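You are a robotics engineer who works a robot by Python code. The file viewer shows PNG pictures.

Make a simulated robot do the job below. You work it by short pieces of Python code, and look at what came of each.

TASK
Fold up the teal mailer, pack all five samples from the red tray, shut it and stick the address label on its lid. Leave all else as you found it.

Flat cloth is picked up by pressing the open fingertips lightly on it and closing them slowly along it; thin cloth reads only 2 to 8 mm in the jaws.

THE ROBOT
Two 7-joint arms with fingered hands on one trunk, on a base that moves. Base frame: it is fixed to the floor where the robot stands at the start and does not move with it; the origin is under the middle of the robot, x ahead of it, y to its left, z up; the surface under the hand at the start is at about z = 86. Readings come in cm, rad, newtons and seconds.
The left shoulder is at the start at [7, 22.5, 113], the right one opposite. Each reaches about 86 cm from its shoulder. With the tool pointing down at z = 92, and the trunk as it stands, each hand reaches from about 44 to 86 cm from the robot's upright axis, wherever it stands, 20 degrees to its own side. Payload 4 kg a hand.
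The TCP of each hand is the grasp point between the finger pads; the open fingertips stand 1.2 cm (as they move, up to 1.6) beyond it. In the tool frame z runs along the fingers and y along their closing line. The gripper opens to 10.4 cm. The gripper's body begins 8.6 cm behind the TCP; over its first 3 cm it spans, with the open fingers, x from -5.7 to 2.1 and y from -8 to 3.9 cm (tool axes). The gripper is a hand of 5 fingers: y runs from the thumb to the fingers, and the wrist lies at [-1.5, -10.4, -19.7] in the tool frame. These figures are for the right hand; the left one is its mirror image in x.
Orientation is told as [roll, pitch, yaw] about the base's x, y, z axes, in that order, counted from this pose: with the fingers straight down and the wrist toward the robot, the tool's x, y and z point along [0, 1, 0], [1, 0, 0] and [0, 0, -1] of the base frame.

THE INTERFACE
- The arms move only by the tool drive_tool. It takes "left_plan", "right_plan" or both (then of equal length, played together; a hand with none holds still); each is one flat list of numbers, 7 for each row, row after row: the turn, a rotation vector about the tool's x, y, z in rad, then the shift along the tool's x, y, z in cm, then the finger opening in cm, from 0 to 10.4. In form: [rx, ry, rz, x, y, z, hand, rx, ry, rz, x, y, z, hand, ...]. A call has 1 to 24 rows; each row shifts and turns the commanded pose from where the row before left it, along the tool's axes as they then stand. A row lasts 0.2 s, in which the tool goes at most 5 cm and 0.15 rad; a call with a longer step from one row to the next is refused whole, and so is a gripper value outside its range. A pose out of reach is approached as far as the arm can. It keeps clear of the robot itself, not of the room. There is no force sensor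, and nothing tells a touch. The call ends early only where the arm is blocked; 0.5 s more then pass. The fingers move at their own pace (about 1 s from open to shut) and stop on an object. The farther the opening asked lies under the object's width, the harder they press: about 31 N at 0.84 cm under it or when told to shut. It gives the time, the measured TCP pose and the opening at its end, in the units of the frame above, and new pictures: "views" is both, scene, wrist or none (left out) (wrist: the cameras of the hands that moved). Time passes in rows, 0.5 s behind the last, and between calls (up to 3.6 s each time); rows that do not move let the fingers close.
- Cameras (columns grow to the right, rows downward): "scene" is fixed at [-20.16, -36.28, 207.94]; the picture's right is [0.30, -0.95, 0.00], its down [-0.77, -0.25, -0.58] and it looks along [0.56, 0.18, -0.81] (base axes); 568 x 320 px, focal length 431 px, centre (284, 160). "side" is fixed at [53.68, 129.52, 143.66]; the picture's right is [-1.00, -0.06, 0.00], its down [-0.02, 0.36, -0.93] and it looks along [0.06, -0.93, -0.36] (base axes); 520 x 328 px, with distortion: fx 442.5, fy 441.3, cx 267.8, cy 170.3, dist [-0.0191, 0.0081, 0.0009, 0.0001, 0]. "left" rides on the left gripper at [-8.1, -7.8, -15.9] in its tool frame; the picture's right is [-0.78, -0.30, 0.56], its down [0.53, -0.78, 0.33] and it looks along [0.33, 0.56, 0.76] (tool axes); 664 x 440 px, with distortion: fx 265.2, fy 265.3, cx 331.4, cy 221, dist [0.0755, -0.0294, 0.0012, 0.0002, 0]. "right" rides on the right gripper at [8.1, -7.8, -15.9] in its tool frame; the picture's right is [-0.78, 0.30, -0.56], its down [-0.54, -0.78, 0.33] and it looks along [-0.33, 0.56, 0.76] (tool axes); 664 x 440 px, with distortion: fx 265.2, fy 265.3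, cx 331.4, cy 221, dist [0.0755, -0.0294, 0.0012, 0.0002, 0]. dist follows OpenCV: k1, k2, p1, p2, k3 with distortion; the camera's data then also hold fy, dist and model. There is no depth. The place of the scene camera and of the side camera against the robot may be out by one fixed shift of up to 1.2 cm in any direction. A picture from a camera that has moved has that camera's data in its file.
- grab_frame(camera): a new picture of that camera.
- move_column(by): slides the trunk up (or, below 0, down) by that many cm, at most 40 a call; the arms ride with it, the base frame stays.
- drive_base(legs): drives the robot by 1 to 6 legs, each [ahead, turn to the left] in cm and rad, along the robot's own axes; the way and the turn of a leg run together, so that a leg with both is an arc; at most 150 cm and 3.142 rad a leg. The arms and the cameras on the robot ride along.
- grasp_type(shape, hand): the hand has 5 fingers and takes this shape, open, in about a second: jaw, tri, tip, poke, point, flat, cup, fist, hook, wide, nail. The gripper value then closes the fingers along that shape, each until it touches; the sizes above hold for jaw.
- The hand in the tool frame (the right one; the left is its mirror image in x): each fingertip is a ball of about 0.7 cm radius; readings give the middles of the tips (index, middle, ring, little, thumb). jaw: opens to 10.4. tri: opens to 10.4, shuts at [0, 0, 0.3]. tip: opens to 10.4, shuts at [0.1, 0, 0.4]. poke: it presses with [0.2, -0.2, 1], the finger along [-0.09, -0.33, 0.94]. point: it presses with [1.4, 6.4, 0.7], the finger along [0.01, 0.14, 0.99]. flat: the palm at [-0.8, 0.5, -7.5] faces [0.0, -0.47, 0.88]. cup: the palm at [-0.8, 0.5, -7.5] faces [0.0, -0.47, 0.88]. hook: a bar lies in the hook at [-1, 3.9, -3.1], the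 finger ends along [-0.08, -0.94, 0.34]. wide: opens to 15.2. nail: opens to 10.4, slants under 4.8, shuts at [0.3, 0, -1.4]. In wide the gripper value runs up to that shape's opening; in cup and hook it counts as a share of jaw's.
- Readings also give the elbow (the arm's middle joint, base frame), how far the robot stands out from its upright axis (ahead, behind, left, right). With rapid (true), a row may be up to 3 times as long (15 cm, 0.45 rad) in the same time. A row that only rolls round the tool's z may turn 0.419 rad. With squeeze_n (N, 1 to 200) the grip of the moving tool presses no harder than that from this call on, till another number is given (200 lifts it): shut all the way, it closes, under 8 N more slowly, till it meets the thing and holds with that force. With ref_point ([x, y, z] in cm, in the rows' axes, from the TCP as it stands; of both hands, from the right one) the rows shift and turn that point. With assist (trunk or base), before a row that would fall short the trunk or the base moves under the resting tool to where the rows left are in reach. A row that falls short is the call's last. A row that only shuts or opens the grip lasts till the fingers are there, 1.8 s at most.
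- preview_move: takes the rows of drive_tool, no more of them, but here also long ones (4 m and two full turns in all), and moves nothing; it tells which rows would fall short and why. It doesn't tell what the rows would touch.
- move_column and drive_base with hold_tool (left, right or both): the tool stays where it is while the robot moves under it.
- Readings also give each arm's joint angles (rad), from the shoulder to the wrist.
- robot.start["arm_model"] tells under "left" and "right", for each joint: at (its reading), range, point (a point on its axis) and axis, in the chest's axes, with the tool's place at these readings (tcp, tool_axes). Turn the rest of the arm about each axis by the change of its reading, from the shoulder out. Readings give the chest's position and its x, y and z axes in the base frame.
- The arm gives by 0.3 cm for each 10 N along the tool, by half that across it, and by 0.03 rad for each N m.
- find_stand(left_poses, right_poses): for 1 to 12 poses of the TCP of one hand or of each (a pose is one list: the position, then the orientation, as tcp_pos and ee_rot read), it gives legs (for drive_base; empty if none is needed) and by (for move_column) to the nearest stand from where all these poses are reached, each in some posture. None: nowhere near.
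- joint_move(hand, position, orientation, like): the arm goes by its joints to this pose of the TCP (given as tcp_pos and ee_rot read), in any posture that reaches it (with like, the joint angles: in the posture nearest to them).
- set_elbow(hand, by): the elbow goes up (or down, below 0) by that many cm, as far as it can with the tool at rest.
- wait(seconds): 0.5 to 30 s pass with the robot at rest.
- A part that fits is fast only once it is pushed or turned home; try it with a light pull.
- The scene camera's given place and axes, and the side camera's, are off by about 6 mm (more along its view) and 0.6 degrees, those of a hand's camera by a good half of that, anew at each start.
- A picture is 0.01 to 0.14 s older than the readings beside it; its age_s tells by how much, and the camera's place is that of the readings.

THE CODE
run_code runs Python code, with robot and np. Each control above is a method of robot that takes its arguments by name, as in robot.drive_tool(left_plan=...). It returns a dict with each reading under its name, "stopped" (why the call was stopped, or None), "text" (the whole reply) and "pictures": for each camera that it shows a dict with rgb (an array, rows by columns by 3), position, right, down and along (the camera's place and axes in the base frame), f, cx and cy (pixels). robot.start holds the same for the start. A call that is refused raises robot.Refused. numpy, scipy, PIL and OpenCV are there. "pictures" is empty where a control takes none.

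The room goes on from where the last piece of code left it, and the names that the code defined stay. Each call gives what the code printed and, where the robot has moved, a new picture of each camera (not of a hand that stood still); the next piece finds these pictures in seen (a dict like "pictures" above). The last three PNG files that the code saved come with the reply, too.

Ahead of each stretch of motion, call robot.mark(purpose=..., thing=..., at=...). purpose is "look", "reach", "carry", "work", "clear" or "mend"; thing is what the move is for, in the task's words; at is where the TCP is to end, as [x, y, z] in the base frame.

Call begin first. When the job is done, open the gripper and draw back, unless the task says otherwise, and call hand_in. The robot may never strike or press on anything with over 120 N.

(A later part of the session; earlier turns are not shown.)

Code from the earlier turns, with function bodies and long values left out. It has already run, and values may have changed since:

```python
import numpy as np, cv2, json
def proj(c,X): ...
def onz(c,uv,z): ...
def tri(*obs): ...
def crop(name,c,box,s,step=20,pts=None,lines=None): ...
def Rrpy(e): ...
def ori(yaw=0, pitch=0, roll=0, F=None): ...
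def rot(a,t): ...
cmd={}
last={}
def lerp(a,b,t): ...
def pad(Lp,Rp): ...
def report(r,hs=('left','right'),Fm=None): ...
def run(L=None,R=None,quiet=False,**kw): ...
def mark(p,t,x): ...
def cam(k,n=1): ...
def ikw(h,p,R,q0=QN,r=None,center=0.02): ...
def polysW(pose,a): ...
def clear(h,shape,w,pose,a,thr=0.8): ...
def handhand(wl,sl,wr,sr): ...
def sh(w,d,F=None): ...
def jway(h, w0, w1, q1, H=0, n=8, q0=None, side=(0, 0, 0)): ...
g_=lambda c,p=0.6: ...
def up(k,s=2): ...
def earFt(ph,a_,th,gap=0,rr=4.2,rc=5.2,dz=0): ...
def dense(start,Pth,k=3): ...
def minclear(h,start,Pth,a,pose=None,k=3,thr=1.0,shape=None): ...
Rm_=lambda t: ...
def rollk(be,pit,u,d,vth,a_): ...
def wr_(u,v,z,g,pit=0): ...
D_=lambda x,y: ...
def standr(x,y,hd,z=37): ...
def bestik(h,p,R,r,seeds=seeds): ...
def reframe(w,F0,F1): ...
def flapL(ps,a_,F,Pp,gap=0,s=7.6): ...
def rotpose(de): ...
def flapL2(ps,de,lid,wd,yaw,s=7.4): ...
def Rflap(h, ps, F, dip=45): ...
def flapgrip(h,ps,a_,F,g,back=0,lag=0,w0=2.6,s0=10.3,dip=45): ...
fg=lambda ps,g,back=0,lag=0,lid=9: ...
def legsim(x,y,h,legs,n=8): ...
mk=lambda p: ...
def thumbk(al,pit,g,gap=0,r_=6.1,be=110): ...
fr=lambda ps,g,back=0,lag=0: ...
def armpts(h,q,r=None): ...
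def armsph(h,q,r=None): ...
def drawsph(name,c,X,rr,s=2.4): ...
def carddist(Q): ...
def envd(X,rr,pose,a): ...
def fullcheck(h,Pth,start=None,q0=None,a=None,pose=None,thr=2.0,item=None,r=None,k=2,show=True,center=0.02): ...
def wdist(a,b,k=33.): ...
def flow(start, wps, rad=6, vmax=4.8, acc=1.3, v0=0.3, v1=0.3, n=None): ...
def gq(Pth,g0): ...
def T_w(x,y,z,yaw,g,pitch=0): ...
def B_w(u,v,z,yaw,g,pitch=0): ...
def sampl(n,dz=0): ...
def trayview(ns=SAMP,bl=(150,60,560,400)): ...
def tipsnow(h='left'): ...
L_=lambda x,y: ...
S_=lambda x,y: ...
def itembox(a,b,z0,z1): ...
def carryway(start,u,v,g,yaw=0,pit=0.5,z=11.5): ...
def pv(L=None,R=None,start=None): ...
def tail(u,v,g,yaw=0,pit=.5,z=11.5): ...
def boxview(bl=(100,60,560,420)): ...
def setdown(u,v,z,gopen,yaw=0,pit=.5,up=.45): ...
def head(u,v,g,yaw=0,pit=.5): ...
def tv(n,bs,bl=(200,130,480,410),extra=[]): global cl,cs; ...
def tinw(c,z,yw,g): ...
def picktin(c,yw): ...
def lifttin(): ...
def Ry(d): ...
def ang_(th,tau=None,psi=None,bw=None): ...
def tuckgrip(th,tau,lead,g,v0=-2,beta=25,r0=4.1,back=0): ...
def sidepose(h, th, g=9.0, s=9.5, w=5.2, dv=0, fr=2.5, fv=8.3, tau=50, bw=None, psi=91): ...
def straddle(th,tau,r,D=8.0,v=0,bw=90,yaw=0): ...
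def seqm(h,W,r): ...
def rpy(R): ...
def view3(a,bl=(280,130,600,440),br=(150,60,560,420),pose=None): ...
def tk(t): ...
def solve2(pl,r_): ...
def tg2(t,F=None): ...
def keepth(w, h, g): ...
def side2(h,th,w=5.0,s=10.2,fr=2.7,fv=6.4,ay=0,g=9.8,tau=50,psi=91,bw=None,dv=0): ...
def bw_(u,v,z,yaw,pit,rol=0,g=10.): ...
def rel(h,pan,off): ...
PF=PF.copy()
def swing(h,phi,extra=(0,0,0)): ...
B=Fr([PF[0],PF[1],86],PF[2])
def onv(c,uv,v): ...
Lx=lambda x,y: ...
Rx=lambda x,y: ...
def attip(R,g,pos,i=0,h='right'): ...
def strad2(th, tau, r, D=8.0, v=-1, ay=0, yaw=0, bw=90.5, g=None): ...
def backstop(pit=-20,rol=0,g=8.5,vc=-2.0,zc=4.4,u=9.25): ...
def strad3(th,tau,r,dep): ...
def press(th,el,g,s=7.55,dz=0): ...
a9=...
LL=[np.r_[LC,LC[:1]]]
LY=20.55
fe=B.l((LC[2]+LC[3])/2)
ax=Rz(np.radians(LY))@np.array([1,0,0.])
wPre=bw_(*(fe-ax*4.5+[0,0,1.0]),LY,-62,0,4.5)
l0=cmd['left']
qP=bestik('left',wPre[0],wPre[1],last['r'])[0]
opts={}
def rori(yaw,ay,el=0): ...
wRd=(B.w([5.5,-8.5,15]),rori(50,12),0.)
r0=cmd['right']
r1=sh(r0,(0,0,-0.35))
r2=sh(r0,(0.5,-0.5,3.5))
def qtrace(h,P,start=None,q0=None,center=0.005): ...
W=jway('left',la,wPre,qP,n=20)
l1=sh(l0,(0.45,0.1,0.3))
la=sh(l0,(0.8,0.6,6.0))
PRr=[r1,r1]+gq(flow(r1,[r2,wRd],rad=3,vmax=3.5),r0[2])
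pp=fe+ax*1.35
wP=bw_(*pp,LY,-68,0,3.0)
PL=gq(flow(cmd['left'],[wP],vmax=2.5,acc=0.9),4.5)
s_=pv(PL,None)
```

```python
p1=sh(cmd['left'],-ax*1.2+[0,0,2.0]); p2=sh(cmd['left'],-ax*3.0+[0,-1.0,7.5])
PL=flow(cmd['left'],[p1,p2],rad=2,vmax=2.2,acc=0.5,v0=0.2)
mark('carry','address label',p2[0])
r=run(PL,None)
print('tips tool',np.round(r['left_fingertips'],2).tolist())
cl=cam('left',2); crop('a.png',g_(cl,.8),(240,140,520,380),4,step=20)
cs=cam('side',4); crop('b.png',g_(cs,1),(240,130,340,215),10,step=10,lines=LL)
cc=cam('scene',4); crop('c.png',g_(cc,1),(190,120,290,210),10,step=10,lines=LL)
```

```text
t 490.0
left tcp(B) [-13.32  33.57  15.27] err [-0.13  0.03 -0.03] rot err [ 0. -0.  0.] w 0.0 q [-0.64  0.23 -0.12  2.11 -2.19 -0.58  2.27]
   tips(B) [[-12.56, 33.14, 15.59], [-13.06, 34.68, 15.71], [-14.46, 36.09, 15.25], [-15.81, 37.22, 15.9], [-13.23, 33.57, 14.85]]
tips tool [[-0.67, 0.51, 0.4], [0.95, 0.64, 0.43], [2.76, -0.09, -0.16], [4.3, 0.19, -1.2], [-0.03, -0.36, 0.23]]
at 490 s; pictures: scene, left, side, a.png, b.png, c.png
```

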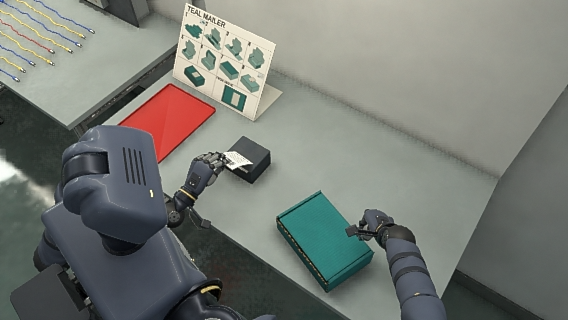

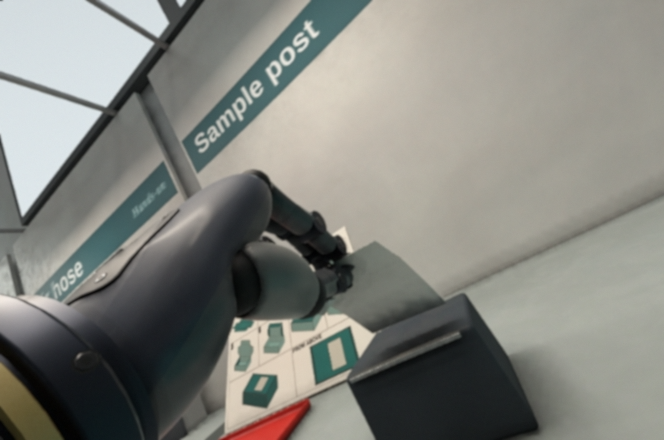

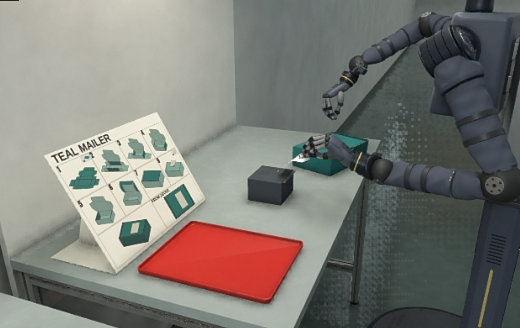

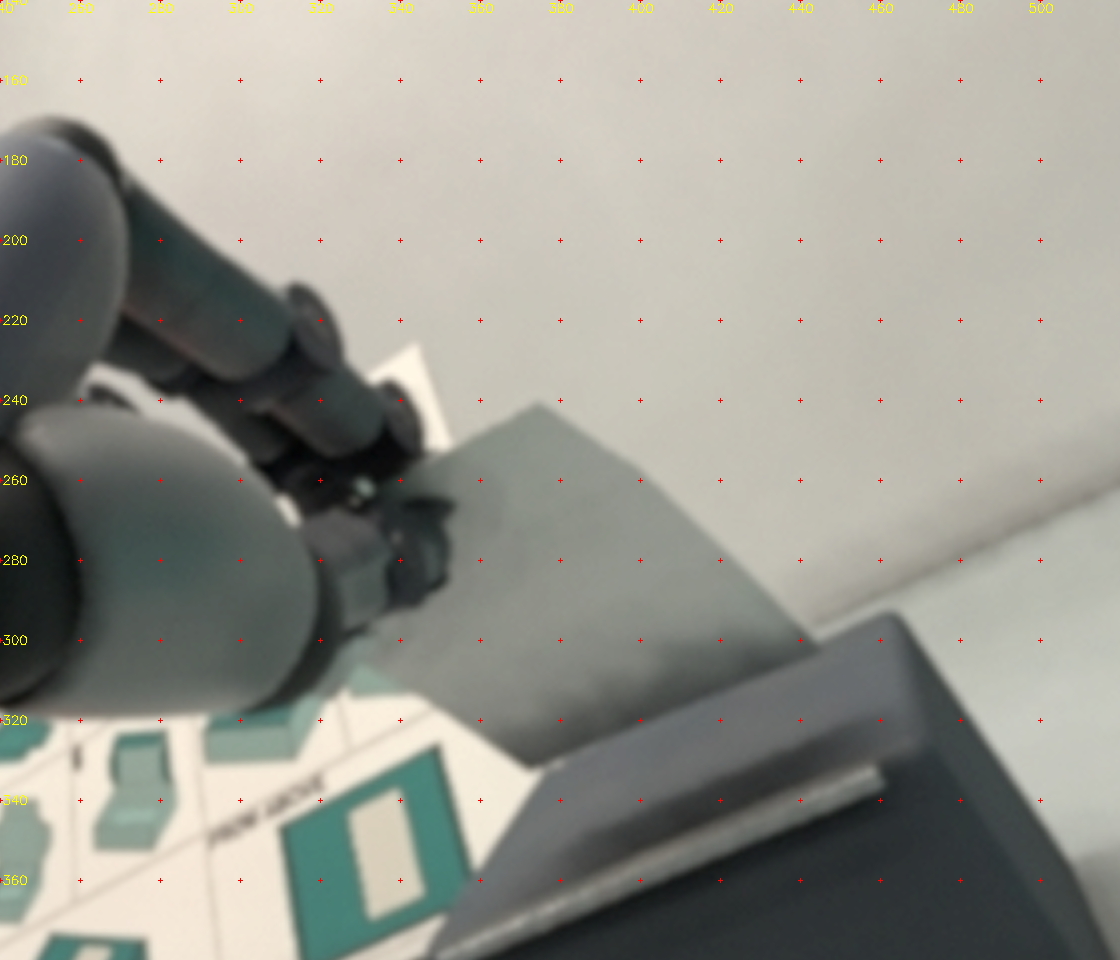

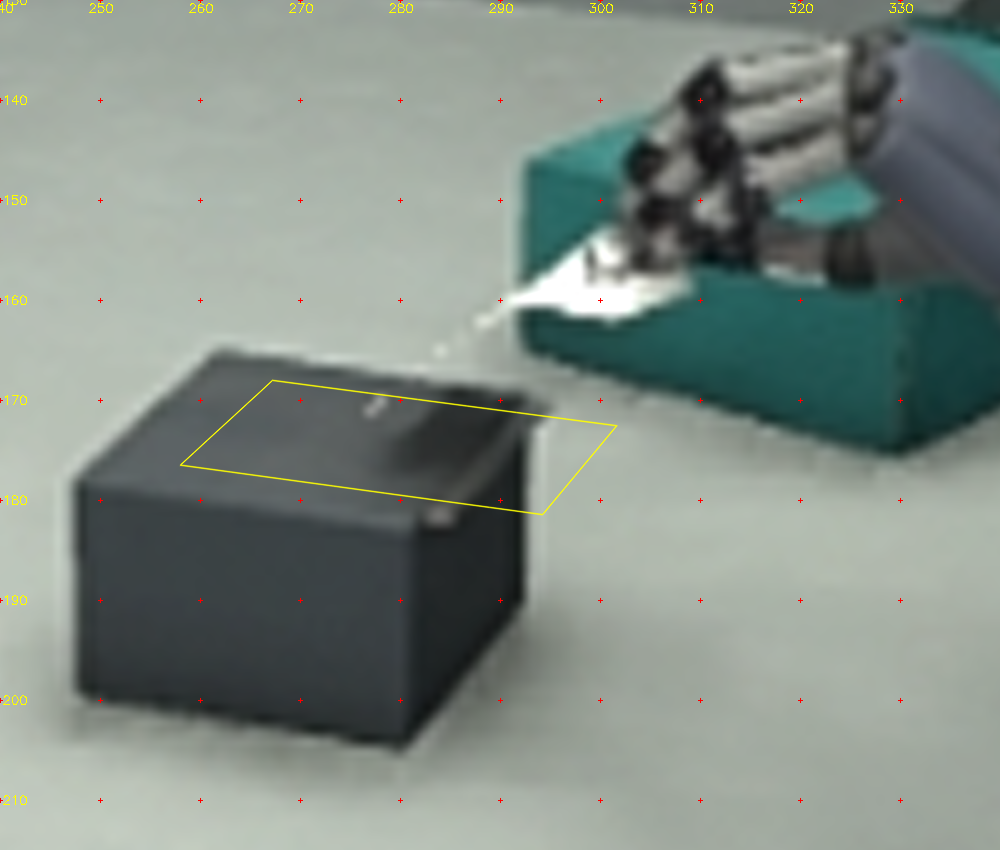

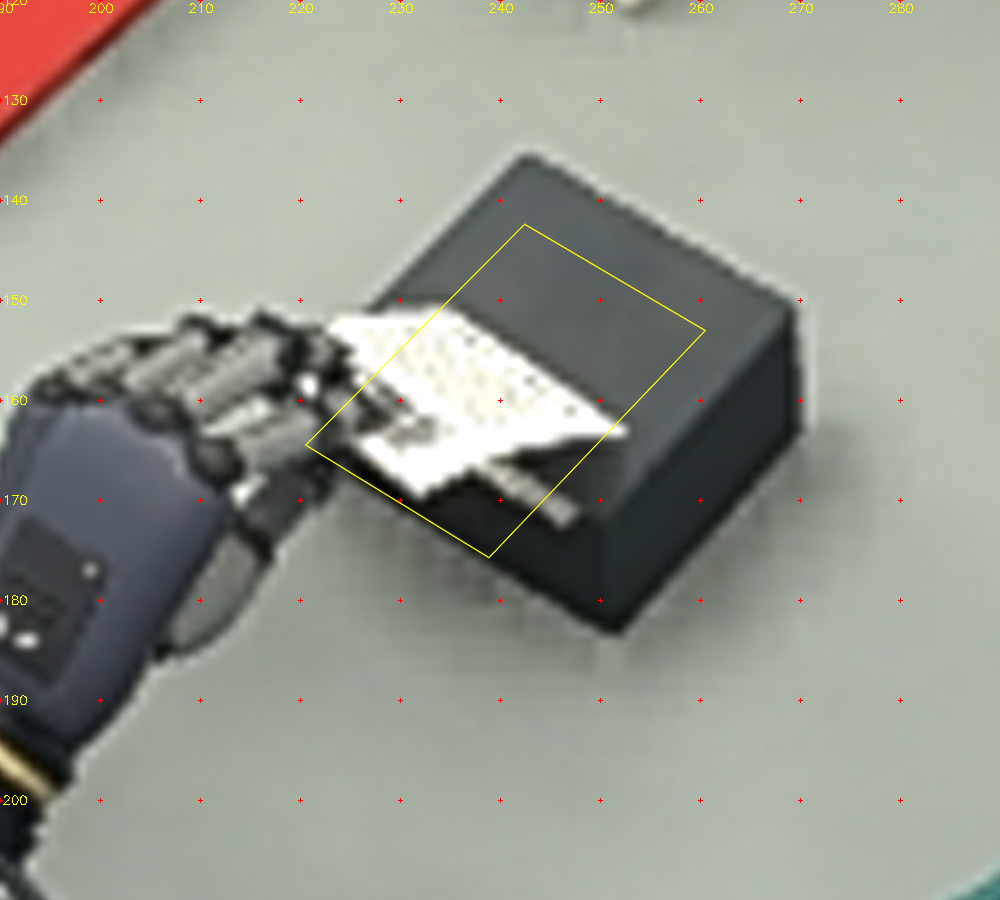

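```python
cl=cam('left',6); crop('a.png',g_(cl,.9),(295,315,375,395),12,step=10)
O={'FR':((374.5,241),(232,169.7)),'HR':((399,256.5),(237.5,166.7)),'BR':((444.5,301),(253,163)),'BL':((372.5,332),(235,150.8))}
rl=last['r']; Rl=Rrpy(rl['left_ee_rot']); pl=np.array(rl['left_tcp_pos']); LT={}
for k,(a,b) in O.items():
    X,e=tri((cl,np.array(a)),(cc,np.array(b))); LT[k]=X; print(k,B.l(X).round(2),'tool',((X-pl)@Rl).round(2),e)
print([round(float(np.linalg.norm(LT[a]-LT[b])),2) for a,b in (('FR','HR'),('HR','BR'),('BR','BL'))])
crop('b.png',g_(cl,.8),(320,225,460,345),8,step=10)
```

```text
FR [-13.27  29.46  15.61] tool [-3.86 -0.2  -1.43] [array([ 1.7, -0.3]), array([-0.3, -0.2])]
HR [-10.8   30.32  14.15] tool [-3.93 -0.58  1.53] [array([-1.1,  0.1]), array([0.2, 0.1])]
BR [-4.36 32.62  8.92] tool [-4.06 -2.87  9.83] [array([ 2.5, -0. ]), array([-0.5, -0.4])]
BL [-6.77 39.89  9.17] tool [ 3.59 -2.54 10.04] [array([ 0.6, -0.1]), array([-0.2, -0.1])]
[2.99, 8.61, 7.67]
at 490 s; pictures: a.png, b.png
```

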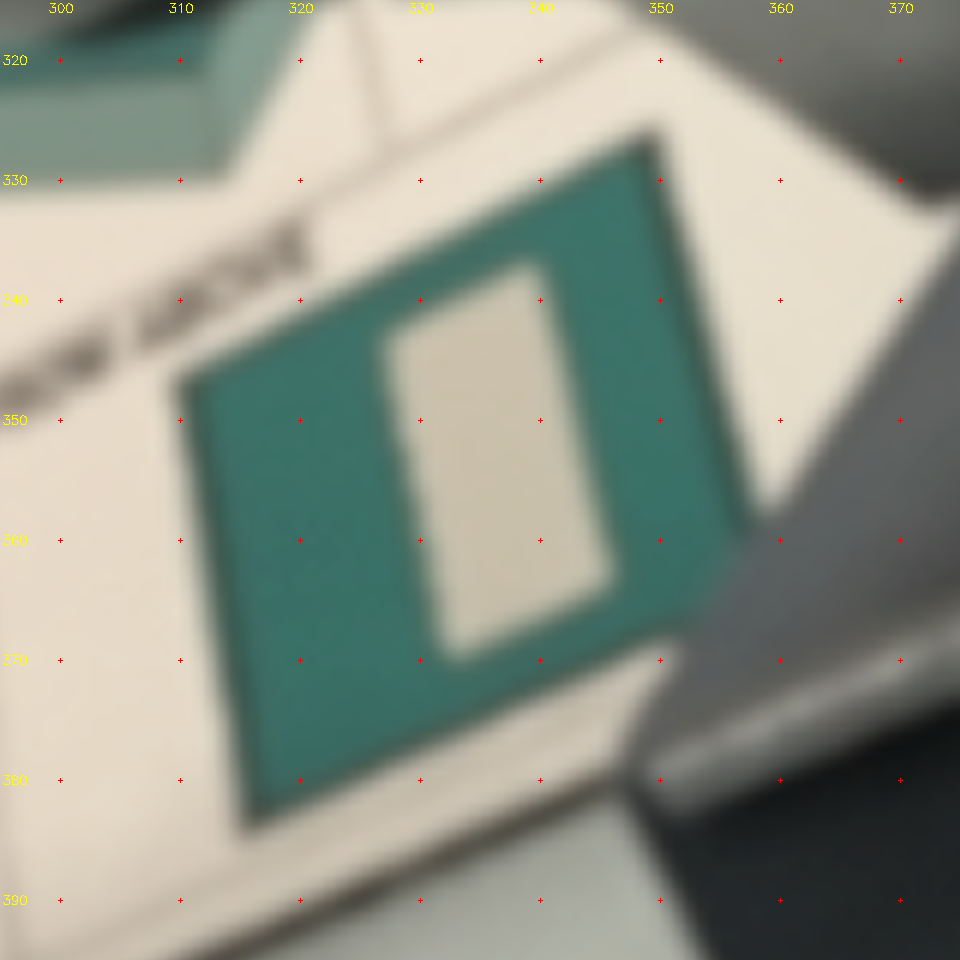

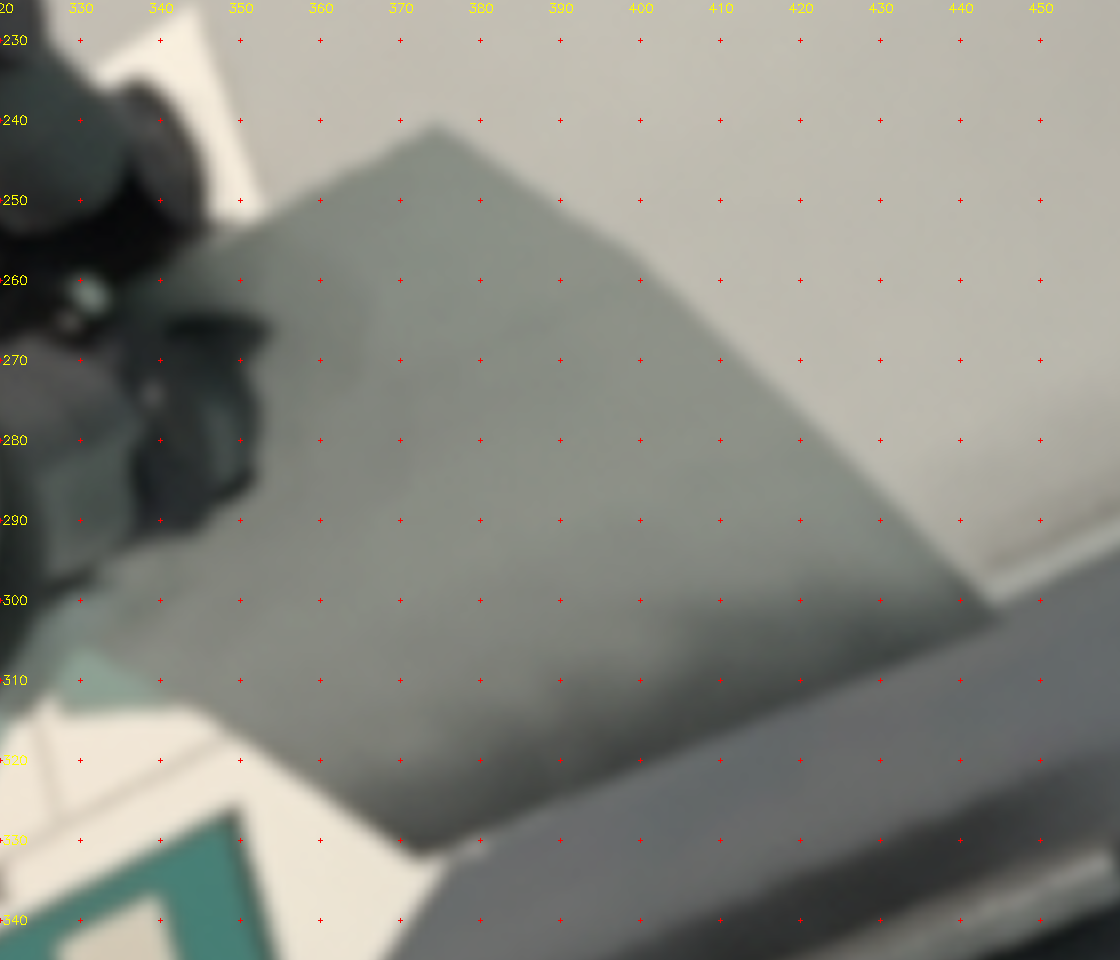

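```python
FAR=np.array([-0.24,-2.7,9.95]); HNG=np.array([-0.05,-0.45,1.53])
Rh=ori(1.2,-68,0,B)@rot(np.array([0,0,1.]),np.radians(-2.0))
for s in (1,-1): print((B.R.T@Rh@np.array([-0.24+s*3.83,-2.7+s*0.165,9.94+s*0.1])).round(2))
wH=(B.w([5.6,-2.0,9.0])-Rh@FAR,Rh,0.)
wm=lerp(cmd['left'],wH,0.5); wm=sh(wm,(-1,0,3.0))
PL=flow(cmd['left'],[wm,wH],rad=15,vmax=4.2,acc=0.9,v1=0.15)
item=np.array([FAR+[3.9,0,0],FAR-[3.9,0,0],HNG+[3.9,0,0],HNG-[3.9,0,0]])
q=fullcheck('left',PL,a=a9,thr=2.5,center=0.002,item=item); s_=pv(PL,None); print(s_,B.l(wH[0]).round(2),handhand(wH,'jaw',cmd['right'],'jaw'))
wF=bw_(-3.85,-1.9,9.6,1.2,-55,0,0); print(pv(PL+[wF],None),clear('left','jaw',wF,PF,a9,1.5))
```

```text
[ 8.24  3.67 -6.23]
[ 8.19 -4.   -6.21]
left rows 14 ikerr 0.00 margin (np.float64(0.38), 2.5) maxdq/row 0.17 q [ 0.15  0.05 -1.17  1.61 -1.68 -1.08  1.68] elbow [-15.  19.  13.] {'disp': (1.5, 'item', -0.5), 'lid': (1.1, 'item', 13.0), 'dL': (2.5, 'item', 8.5)}
OK [-2.62 -1.84 15.22] idx/idx 7.7
OK {'fw': 'th 1.4', 'lid': 'th 0.3', 'tuck': 'th 1.2'}
at 490 s; pictures: scene, side
```

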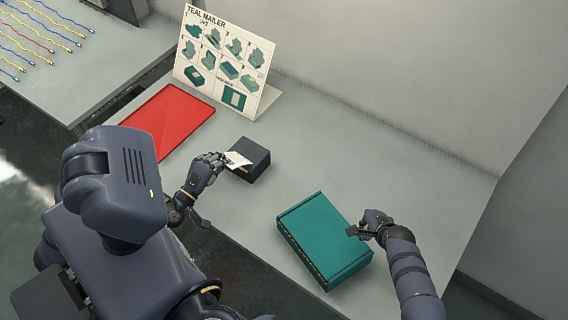

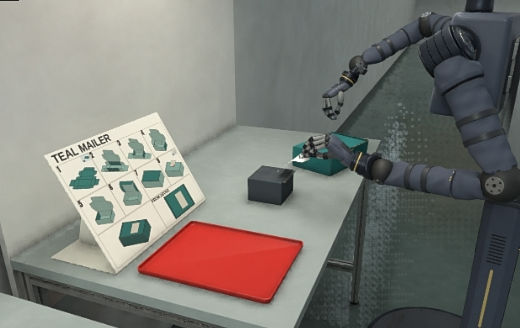

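```python
wH=(B.w([5.6,-2.0,9.3])-Rh@FAR,Rh,0.)
wa=sh(lerp(cmd['left'],wH,0.2),(-0.5,0,2.6)); wb=sh(lerp(cmd['left'],wH,0.9),(0,0,2.4))
PL=flow(cmd['left'],[wa,wb,wH],rad=[7,5],vmax=4.2,acc=0.8,v1=0.15)
mark('carry','address label',wH[0])
r=run(PL,None)
cl=cam('left',2); cr=cam('right',4); cc=cam('scene',4); cs=cam('side',4)
TG=B.w(np.array([[5.75,1.9,7.8],[5.75,-5.9,7.8],[-5.75,-5.9,7.65],[-5.75,1.9,7.65],[5.75,1.9,7.8]]))
crop('a.png',g_(cr,.9),(60,100,380,440),3.2,step=20,lines=[TG])
crop('b.png',g_(cl,.8),(280,180,600,420),3.5,step=20,lines=[TG])
crop('c.png',g_(cc,1),(270,185,380,295),9,step=10,lines=[TG])
```

```text
t 493.2
left tcp(B) [-2.77 -1.72 15.62] err [-0.14  0.12  0.1 ] rot err [ 0.  0. -0.] w 0.0 q [-0.01 -0.02 -0.99  1.63 -1.87 -0.9   1.72]
   tips(B) [[-2.07, -2.03, 16.0], [-2.29, -0.67, 16.02], [-3.04, 1.03, 15.51], [-3.95, 2.56, 16.11], [-2.58, -1.59, 15.23]]
at 493 s; pictures: scene, left, side, a.png, b.png, c.png
```

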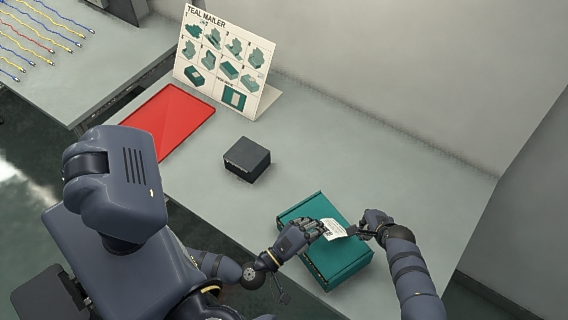

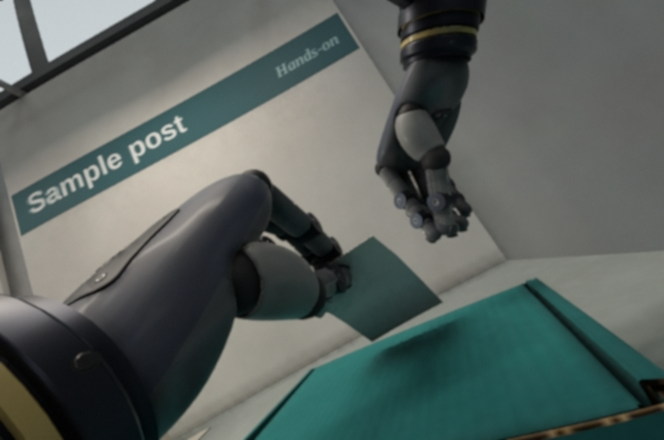

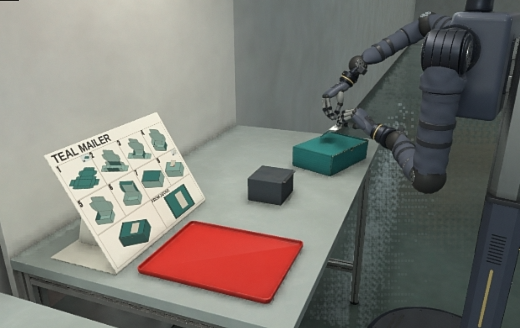

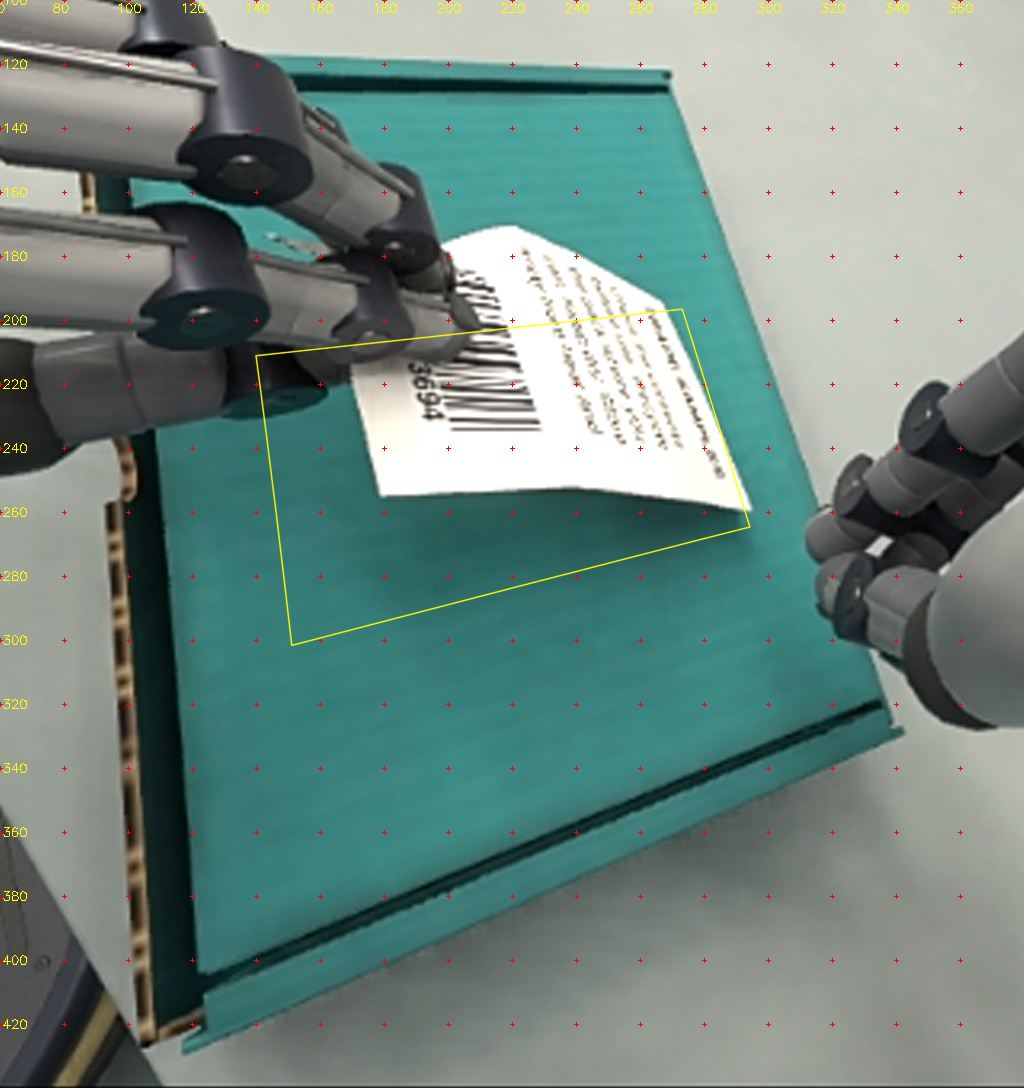

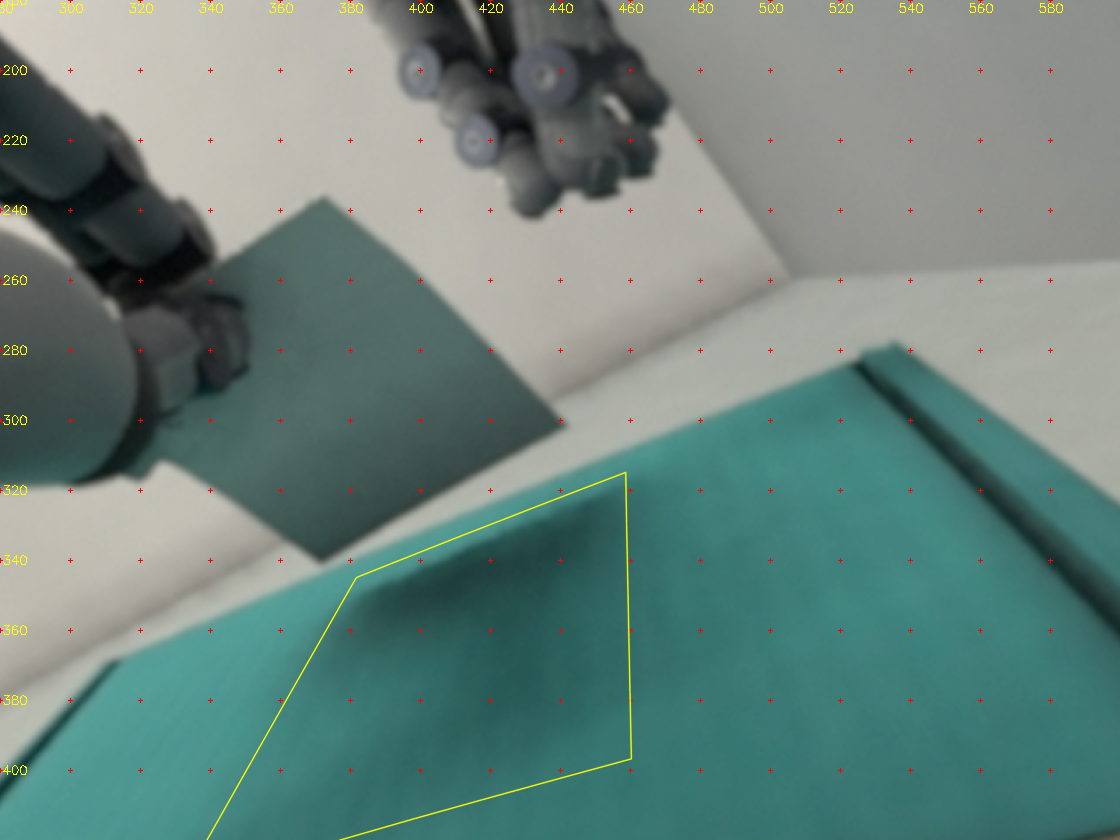

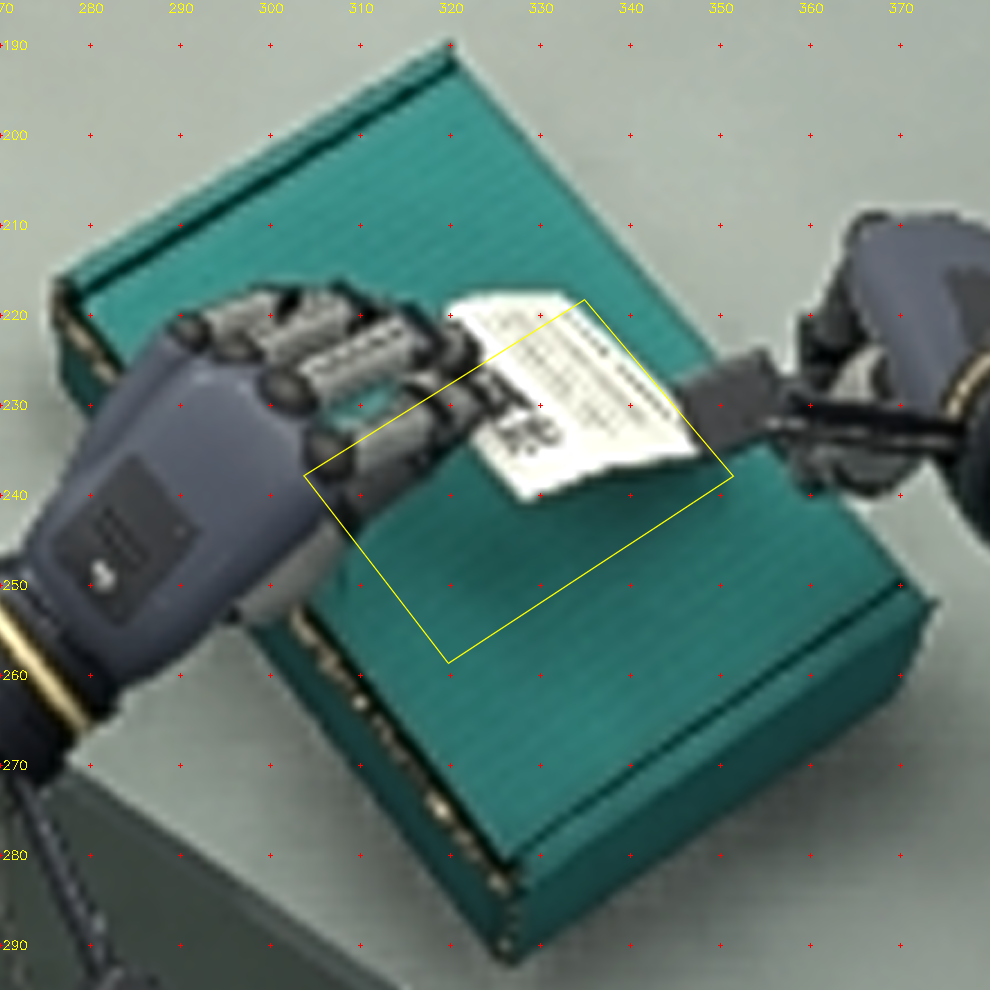

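```python
O={'FR':((178.5,255),(372.5,236),(328.3,240.7)),'HR':((240,252),(398.5,257),(336.7,236.7)),'BR':((295,260),(442,302),(347.7,235.3)),'BL':((267.5,194.5),(371.5,340.5),(332.5,217.5)),'HL':((220,170.5),(326,311.5),None),
 'boxBR':((342.5,328.5),(536,278),(374,252)),'lidBR':((335.5,318.5),(523,284),(369.3,249.5)),'lidBL':((269.5,128.5),(314,368.5),(320.7,193))}
rl=last['r']; Rl=Rrpy(rl['left_ee_rot']); pl=np.array(rl['left_tcp_pos']); LT={}
for k,o in O.items():
    X,e=tri(*[(c_,np.array(a)) for c_,a in zip((cr,cl),o) if a is not None]); LT[k]=X; print(k,B.l(X).round(2),'tool',((X-pl)@Rl).round(2),[x.tolist() for x in e], None if o[2] is None else (proj(cc,X)-o[2]).round(1))
print([round(float(np.linalg.norm(LT[a]-LT[b])),2) for a,b in (('FR','HR'),('HR','BR'),('BR','BL'),('HL','HR'),('HL','BL'))])
for z in (93.4,93.6): print([B.l(onz(cr,np.array(p),z)).round(2).tolist() for p in ((269,122),(342.5,328.5),(116.5,429),(91,115.5),(98,128),(122,404))])
```

```text
FR [-3.52 -5.63 16.3 ] tool [-3.9   0.18 -1.03] [[-1.8, -3.2], [3.1, -0.5]] [-0.1 -0.6]
HR [-0.07 -5.54 14.37] tool [-3.87 -0.3   2.9 ] [[-1.1, -2.4], [2.5, -0.5]] [ 0.6 -0. ]
BR [ 5.4  -5.58  9.26] tool [-3.94 -2.99  9.88] [[-1.0, -2.6], [3.1, -0.7]] [2.8 0.1]
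BL [4.88 1.99 8.64] tool [ 3.66 -3.44  9.78] [[-1.1, -2.1], [2.5, -0.2]] [0.2 0.6]
HL [ 0.11  2.1  13.14] tool [ 3.79 -1.06  3.68] [[-2.3, -3.3], [3.5, -0.0]] None
boxBR [  8.57 -12.73   7.6 ] tool [-11.14  -3.63  13.3 ] [[-0.6, -2.2], [2.5, -0.9]] [ 0.2 -0.7]
lidBR [  8.2  -11.67   7.61] tool [-10.06  -3.72  12.98] [[-0.7, -2.4], [2.8, -1.0]] [ 1.5 -0.5]
lidBL [ 8.   11.91  7.5 ] tool [13.5  -2.92 13.3 ] [[-1.3, -2.2], [2.4, 0.0]] [ 0.1 -1.1]
[3.95, 7.48, 7.61, 7.73, 6.55]
[[8.35, 12.71, 7.4], [8.65, -12.94, 7.4], [-8.2, -13.11, 7.4], [-8.36, 12.48, 7.4], [-7.96, 11.03, 7.4], [-7.85, -11.86, 7.4]]
[[8.25, 12.51, 7.6], [8.56, -12.93, 7.6], [-8.16, -13.09, 7.6], [-8.32, 12.29, 7.6], [-7.92, 10.84, 7.6], [-7.81, -11.86, 7.6]]
at 493 s; pictures: none, as the robot has not moved
```

```python
e=(LT['BL']-LT['BR'])@Rl; e/=np.linalg.norm(e); e=e*0.8+np.array([1,-0.06,-0.005])*0.2; e/=np.linalg.norm(e); print(e.round(3))
ax_=np.cross(e,[1,0,0]); Ce=rot(ax_/np.linalg.norm(ax_),np.arcsin(np.linalg.norm(ax_)))
def lpose(a,L,pit,dz=0):
    a=np.radians(a); return (B.w([5.95-L*np.cos(a),-2.13,7.72+L*np.sin(a)+dz]),ori(0.4,pit,0,B)@Ce,0.)
l0=cmd['left']; t0=lpose(40,10.33,-68,0.15)
PL=[lerp(l0,t0,0.4),t0,lpose(37,10.38,-68),lpose(33,10.45,-68),lpose(27.5,10.45,-66),lpose(21.5,10.35,-63),lpose(16,10.2,-59.5),lpose(12.5,10.07,-57),lpose(11,10.0,-56)]
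Rp=rori(45,4); tt=np.array(last['r']['right_fingertips']); print((tt@(B.R.T@Rp).T).round(2))
wRh=(B.w([3.0,-2.2,10.8]),Rp,0.)
PR=[cmd['right']]*2+flow(cmd['right'],[sh(wRh,(0.3,-1.0,2.0)),wRh],rad=2,n=7)
for a,b in zip(PL,PR): print(B.l(a[0]).round(2),B.l(b[0]).round(1),handhand(a,'jaw',b,'jaw'))
print(clear('left','jaw',PL[-1],PF,a9,1.5)); s_=pv(PL,PR); print(s_)
if s_=='OK':
    mark('carry','address label',PL[-1][0])
    r=run(PL,PR)
    cl=cam('left',2); cr=cam('right',4); cc=cam('scene',4)
    crop('a.png',g_(cr,.9),(100,140,420,440),3.5,step=20,lines=[TG])
    crop('b.png',g_(cl,.7),(280,140,600,380),3.5,step=20,lines=[TG])
    crop('c.png',g_(cc,1),(270,185,380,295),9,step=10,lines=[TG])
```

```text
[ 1.   -0.06 -0.01]
[[-0.27  0.78 -0.35]
 [ 0.84 -0.62 -0.45]
 [ 2.25 -1.67 -0.3 ]
 [ 3.54 -2.66  0.87]
 [-0.39 -0.4  -0.17]]
[-2.36 -1.95 15.12] [ 5.5 -8.5 15. ] idx/idx 7.4
[-1.96 -2.13 14.51] [ 5.5 -8.5 15. ] idx/idx 6.9
[-2.34 -2.13 13.97] [ 5.3 -8.1 14.8] idx/idx 6.9
[-2.81 -2.13 13.41] [ 5.  -7.2 14.5] idx/idx 6.6
[-3.32 -2.13 12.55] [ 4.4 -5.8 13.9] idx/idx 6.0
[-3.68 -2.13 11.51] [ 3.7 -4.1 13.1] idx/th 5.1
[-3.85 -2.13 10.53] [ 3.3 -3.  12.1] idx/th 4.5
[-3.88 -2.13  9.9 ] [ 3.1 -2.4 11.2] idx/th 4.2
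[-3.87 -2.13  9.63] [ 3.  -2.2 10.8] mid/thB 4.1
{'fw': 'th 1.3', 'lid': 'th 0.3', 'tuck': 'th 1.1'}
OK
t 495.3
left tcp(B) [-4.   -2.22  9.7 ] err [-0.13 -0.09  0.07] rot err [ 0.01 -0.   -0.  ] w 0.0 q [-0.08 -0.02 -0.93  1.65 -1.68 -0.74  1.51]
   tips(B) [[-3.28, -2.67, 9.95], [-3.4, -1.33, 10.08], [-4.01, 0.43, 9.92], [-4.72, 2.06, 10.74], [-3.94, -2.19, 9.17]]
right tcp(B) [ 3.09 -2.09 10.86] err [0.09 0.11 0.06] rot err [0.   0.   0.01] w 0.0 q [ 1.64  0.71 -2.15  1.84  0.95 -0.48  0.91]
   tips(B) [[2.82, -1.31, 10.51], [3.93, -2.7, 10.4], [5.35, -3.75, 10.54], [6.64, -4.73, 11.71], [2.7, -2.49, 10.69]]
at 495 s; pictures: scene, right, left, side, a.png, b.png, c.png
```

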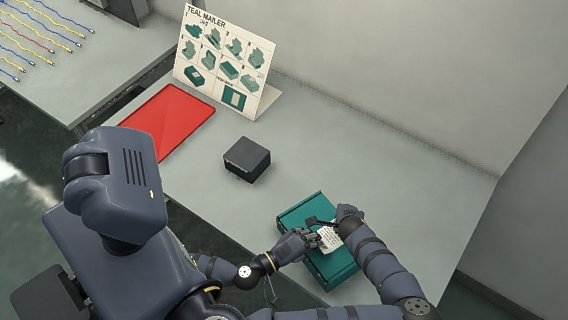

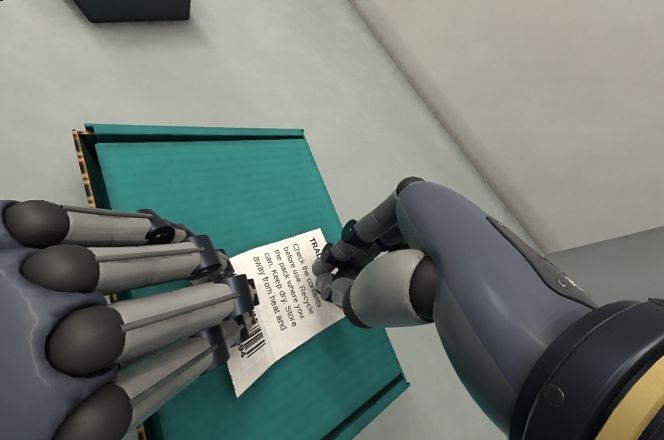

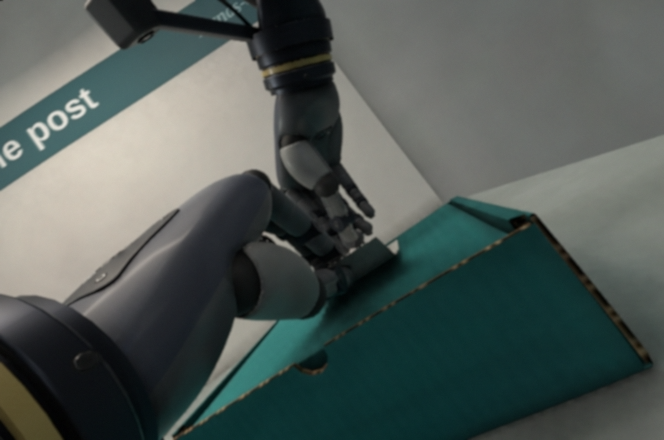

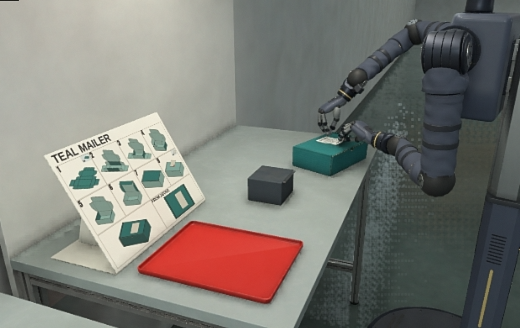

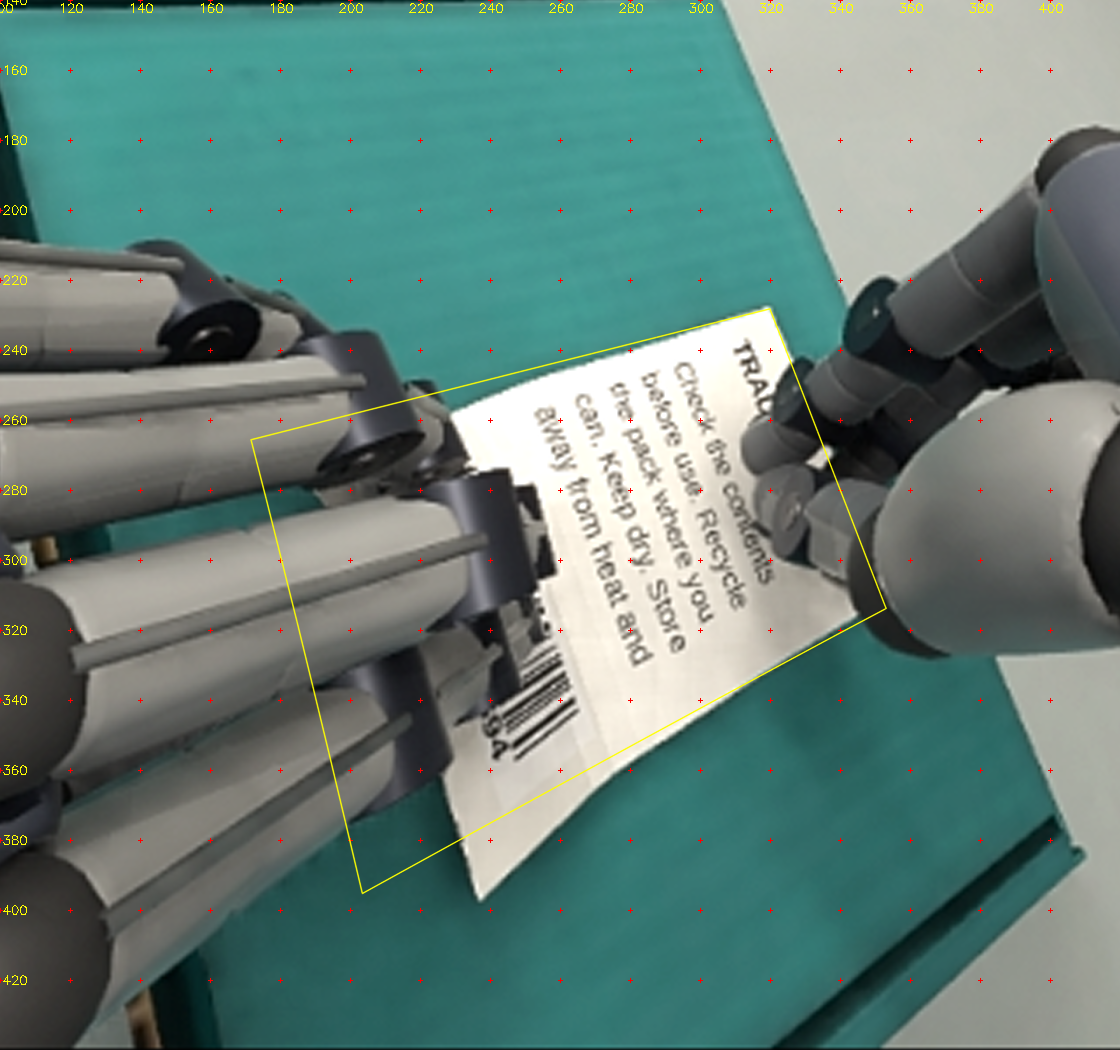

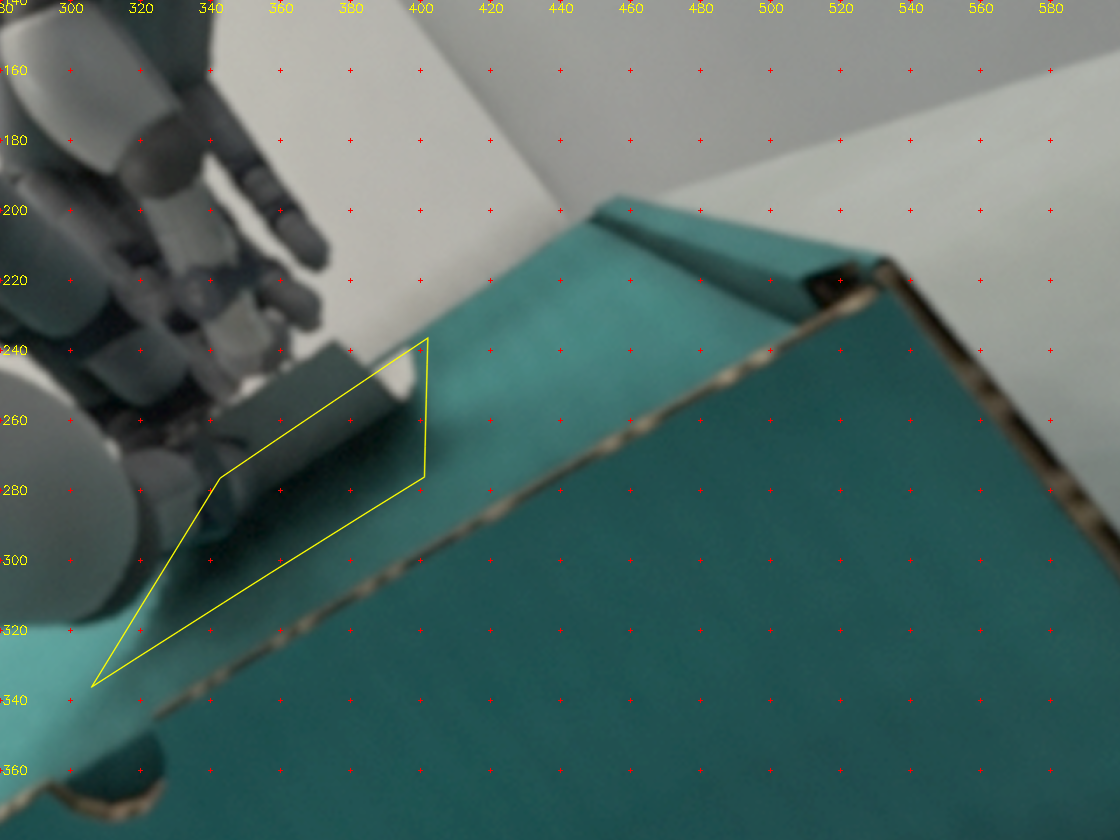

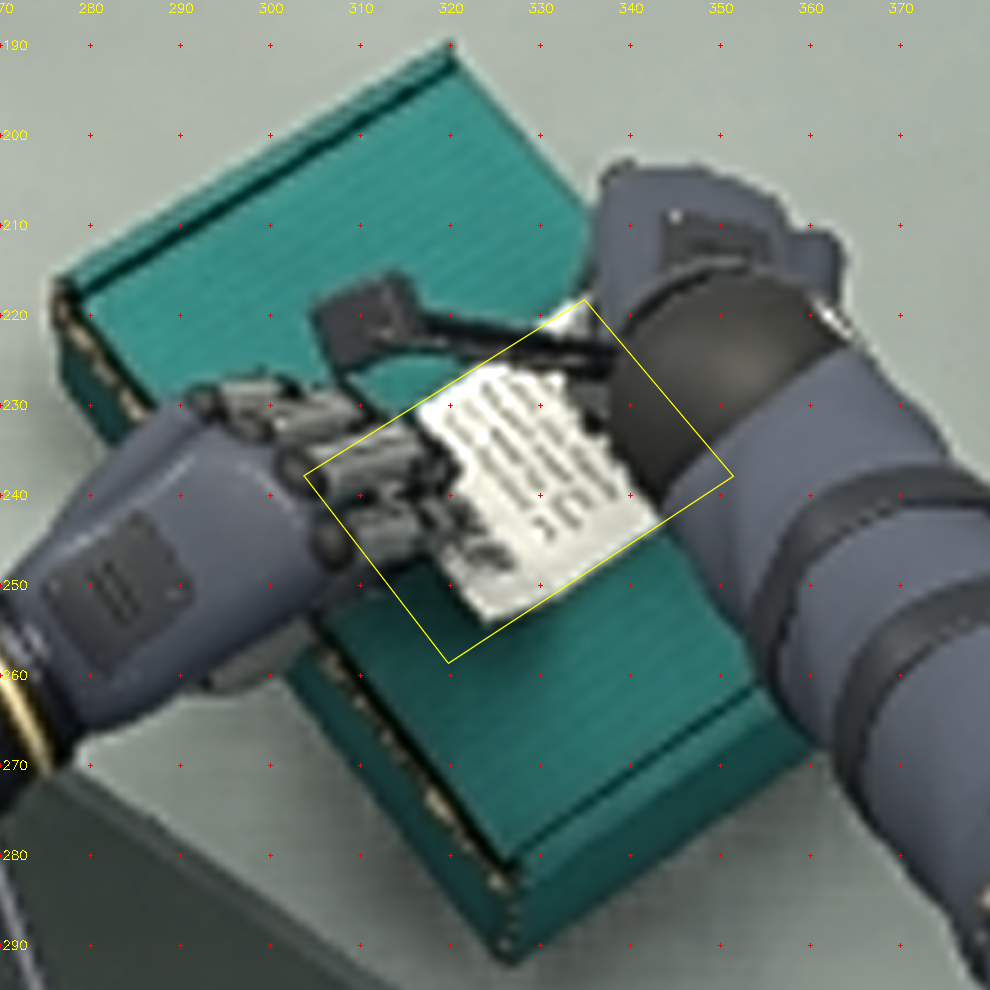

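```python
r0=cmd['right']; rp=(B.w([3.2,-1.4,8.5]),r0[1],0.)
PR=[lerp(r0,rp,0.35),(B.w([3.2,-1.4,9.15]),r0[1],0.),(B.w([3.2,-1.4,8.7]),r0[1],0.),rp]
mark('work','address label: press it on the lid',rp[0])
r=run(None,PR)
l0=cmd['left']; zt=B.R.T@l0[1][:,2]
o1=sh((l0[0],l0[1],1.1),(0,0,0.35)); o2=sh(o1,-zt*4.0+[-0.5,0,0.2])
PL=[o1,o1]+flow(o1,[o2],vmax=2,acc=0.6,v1=1.0)
mark('clear','address label',o2[0])
r=run(PL,None); report(r,['right'])
cl=cam('left',2); cr=cam('right',4); cc=cam('scene',4)
crop('a.png',g_(cr,.9),(100,120,420,440),3.5,step=20,lines=[TG])
crop('b.png',g_(cl,.7),(280,160,600,400),3.5,step=20,lines=[TG])
```

```text
t 496.3
right tcp(B) [ 3.19 -1.27  9.03] err [-0.01  0.13  0.53] rot err [0. 0. 0.] w 0.0 q [ 1.57  0.68 -2.13  1.79  0.9  -0.48  0.94]
   tips(B) [[2.93, -0.49, 8.68], [4.03, -1.96, 8.66], [5.45, -2.93, 8.72], [6.74, -3.92, 9.89], [2.81, -1.67, 8.86]]
t 498.1
left tcp(B) [-7.82 -1.98 12.54] err [-0.13  0.13  0.12] rot err [ 0. -0. -0.] w 1.23 q [-0.18  0.01 -0.96  1.81 -1.66 -0.76  1.4 ]
   tips(B) [[-6.81, -2.59, 13.36], [-6.79, -0.95, 13.38], [-6.93, 0.69, 13.66], [-7.81, 2.26, 14.64], [-8.35, -1.92, 11.37]]
right tcp(B) [ 3.18 -1.12  8.89] err [-0.02  0.28  0.39] rot err [0.01 0.   0.01] w 0.0 q [ 1.57  0.68 -2.13  1.79  0.89 -0.48  0.94]
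   tips(B) [[2.83, -0.32, 8.56], [4.02, -1.81, 8.52], [5.45, -2.78, 8.57], [6.74, -3.77, 9.74], [2.8, -1.53, 8.72]]
at 498 s; pictures: scene, right, left, side, a.png, b.png
```

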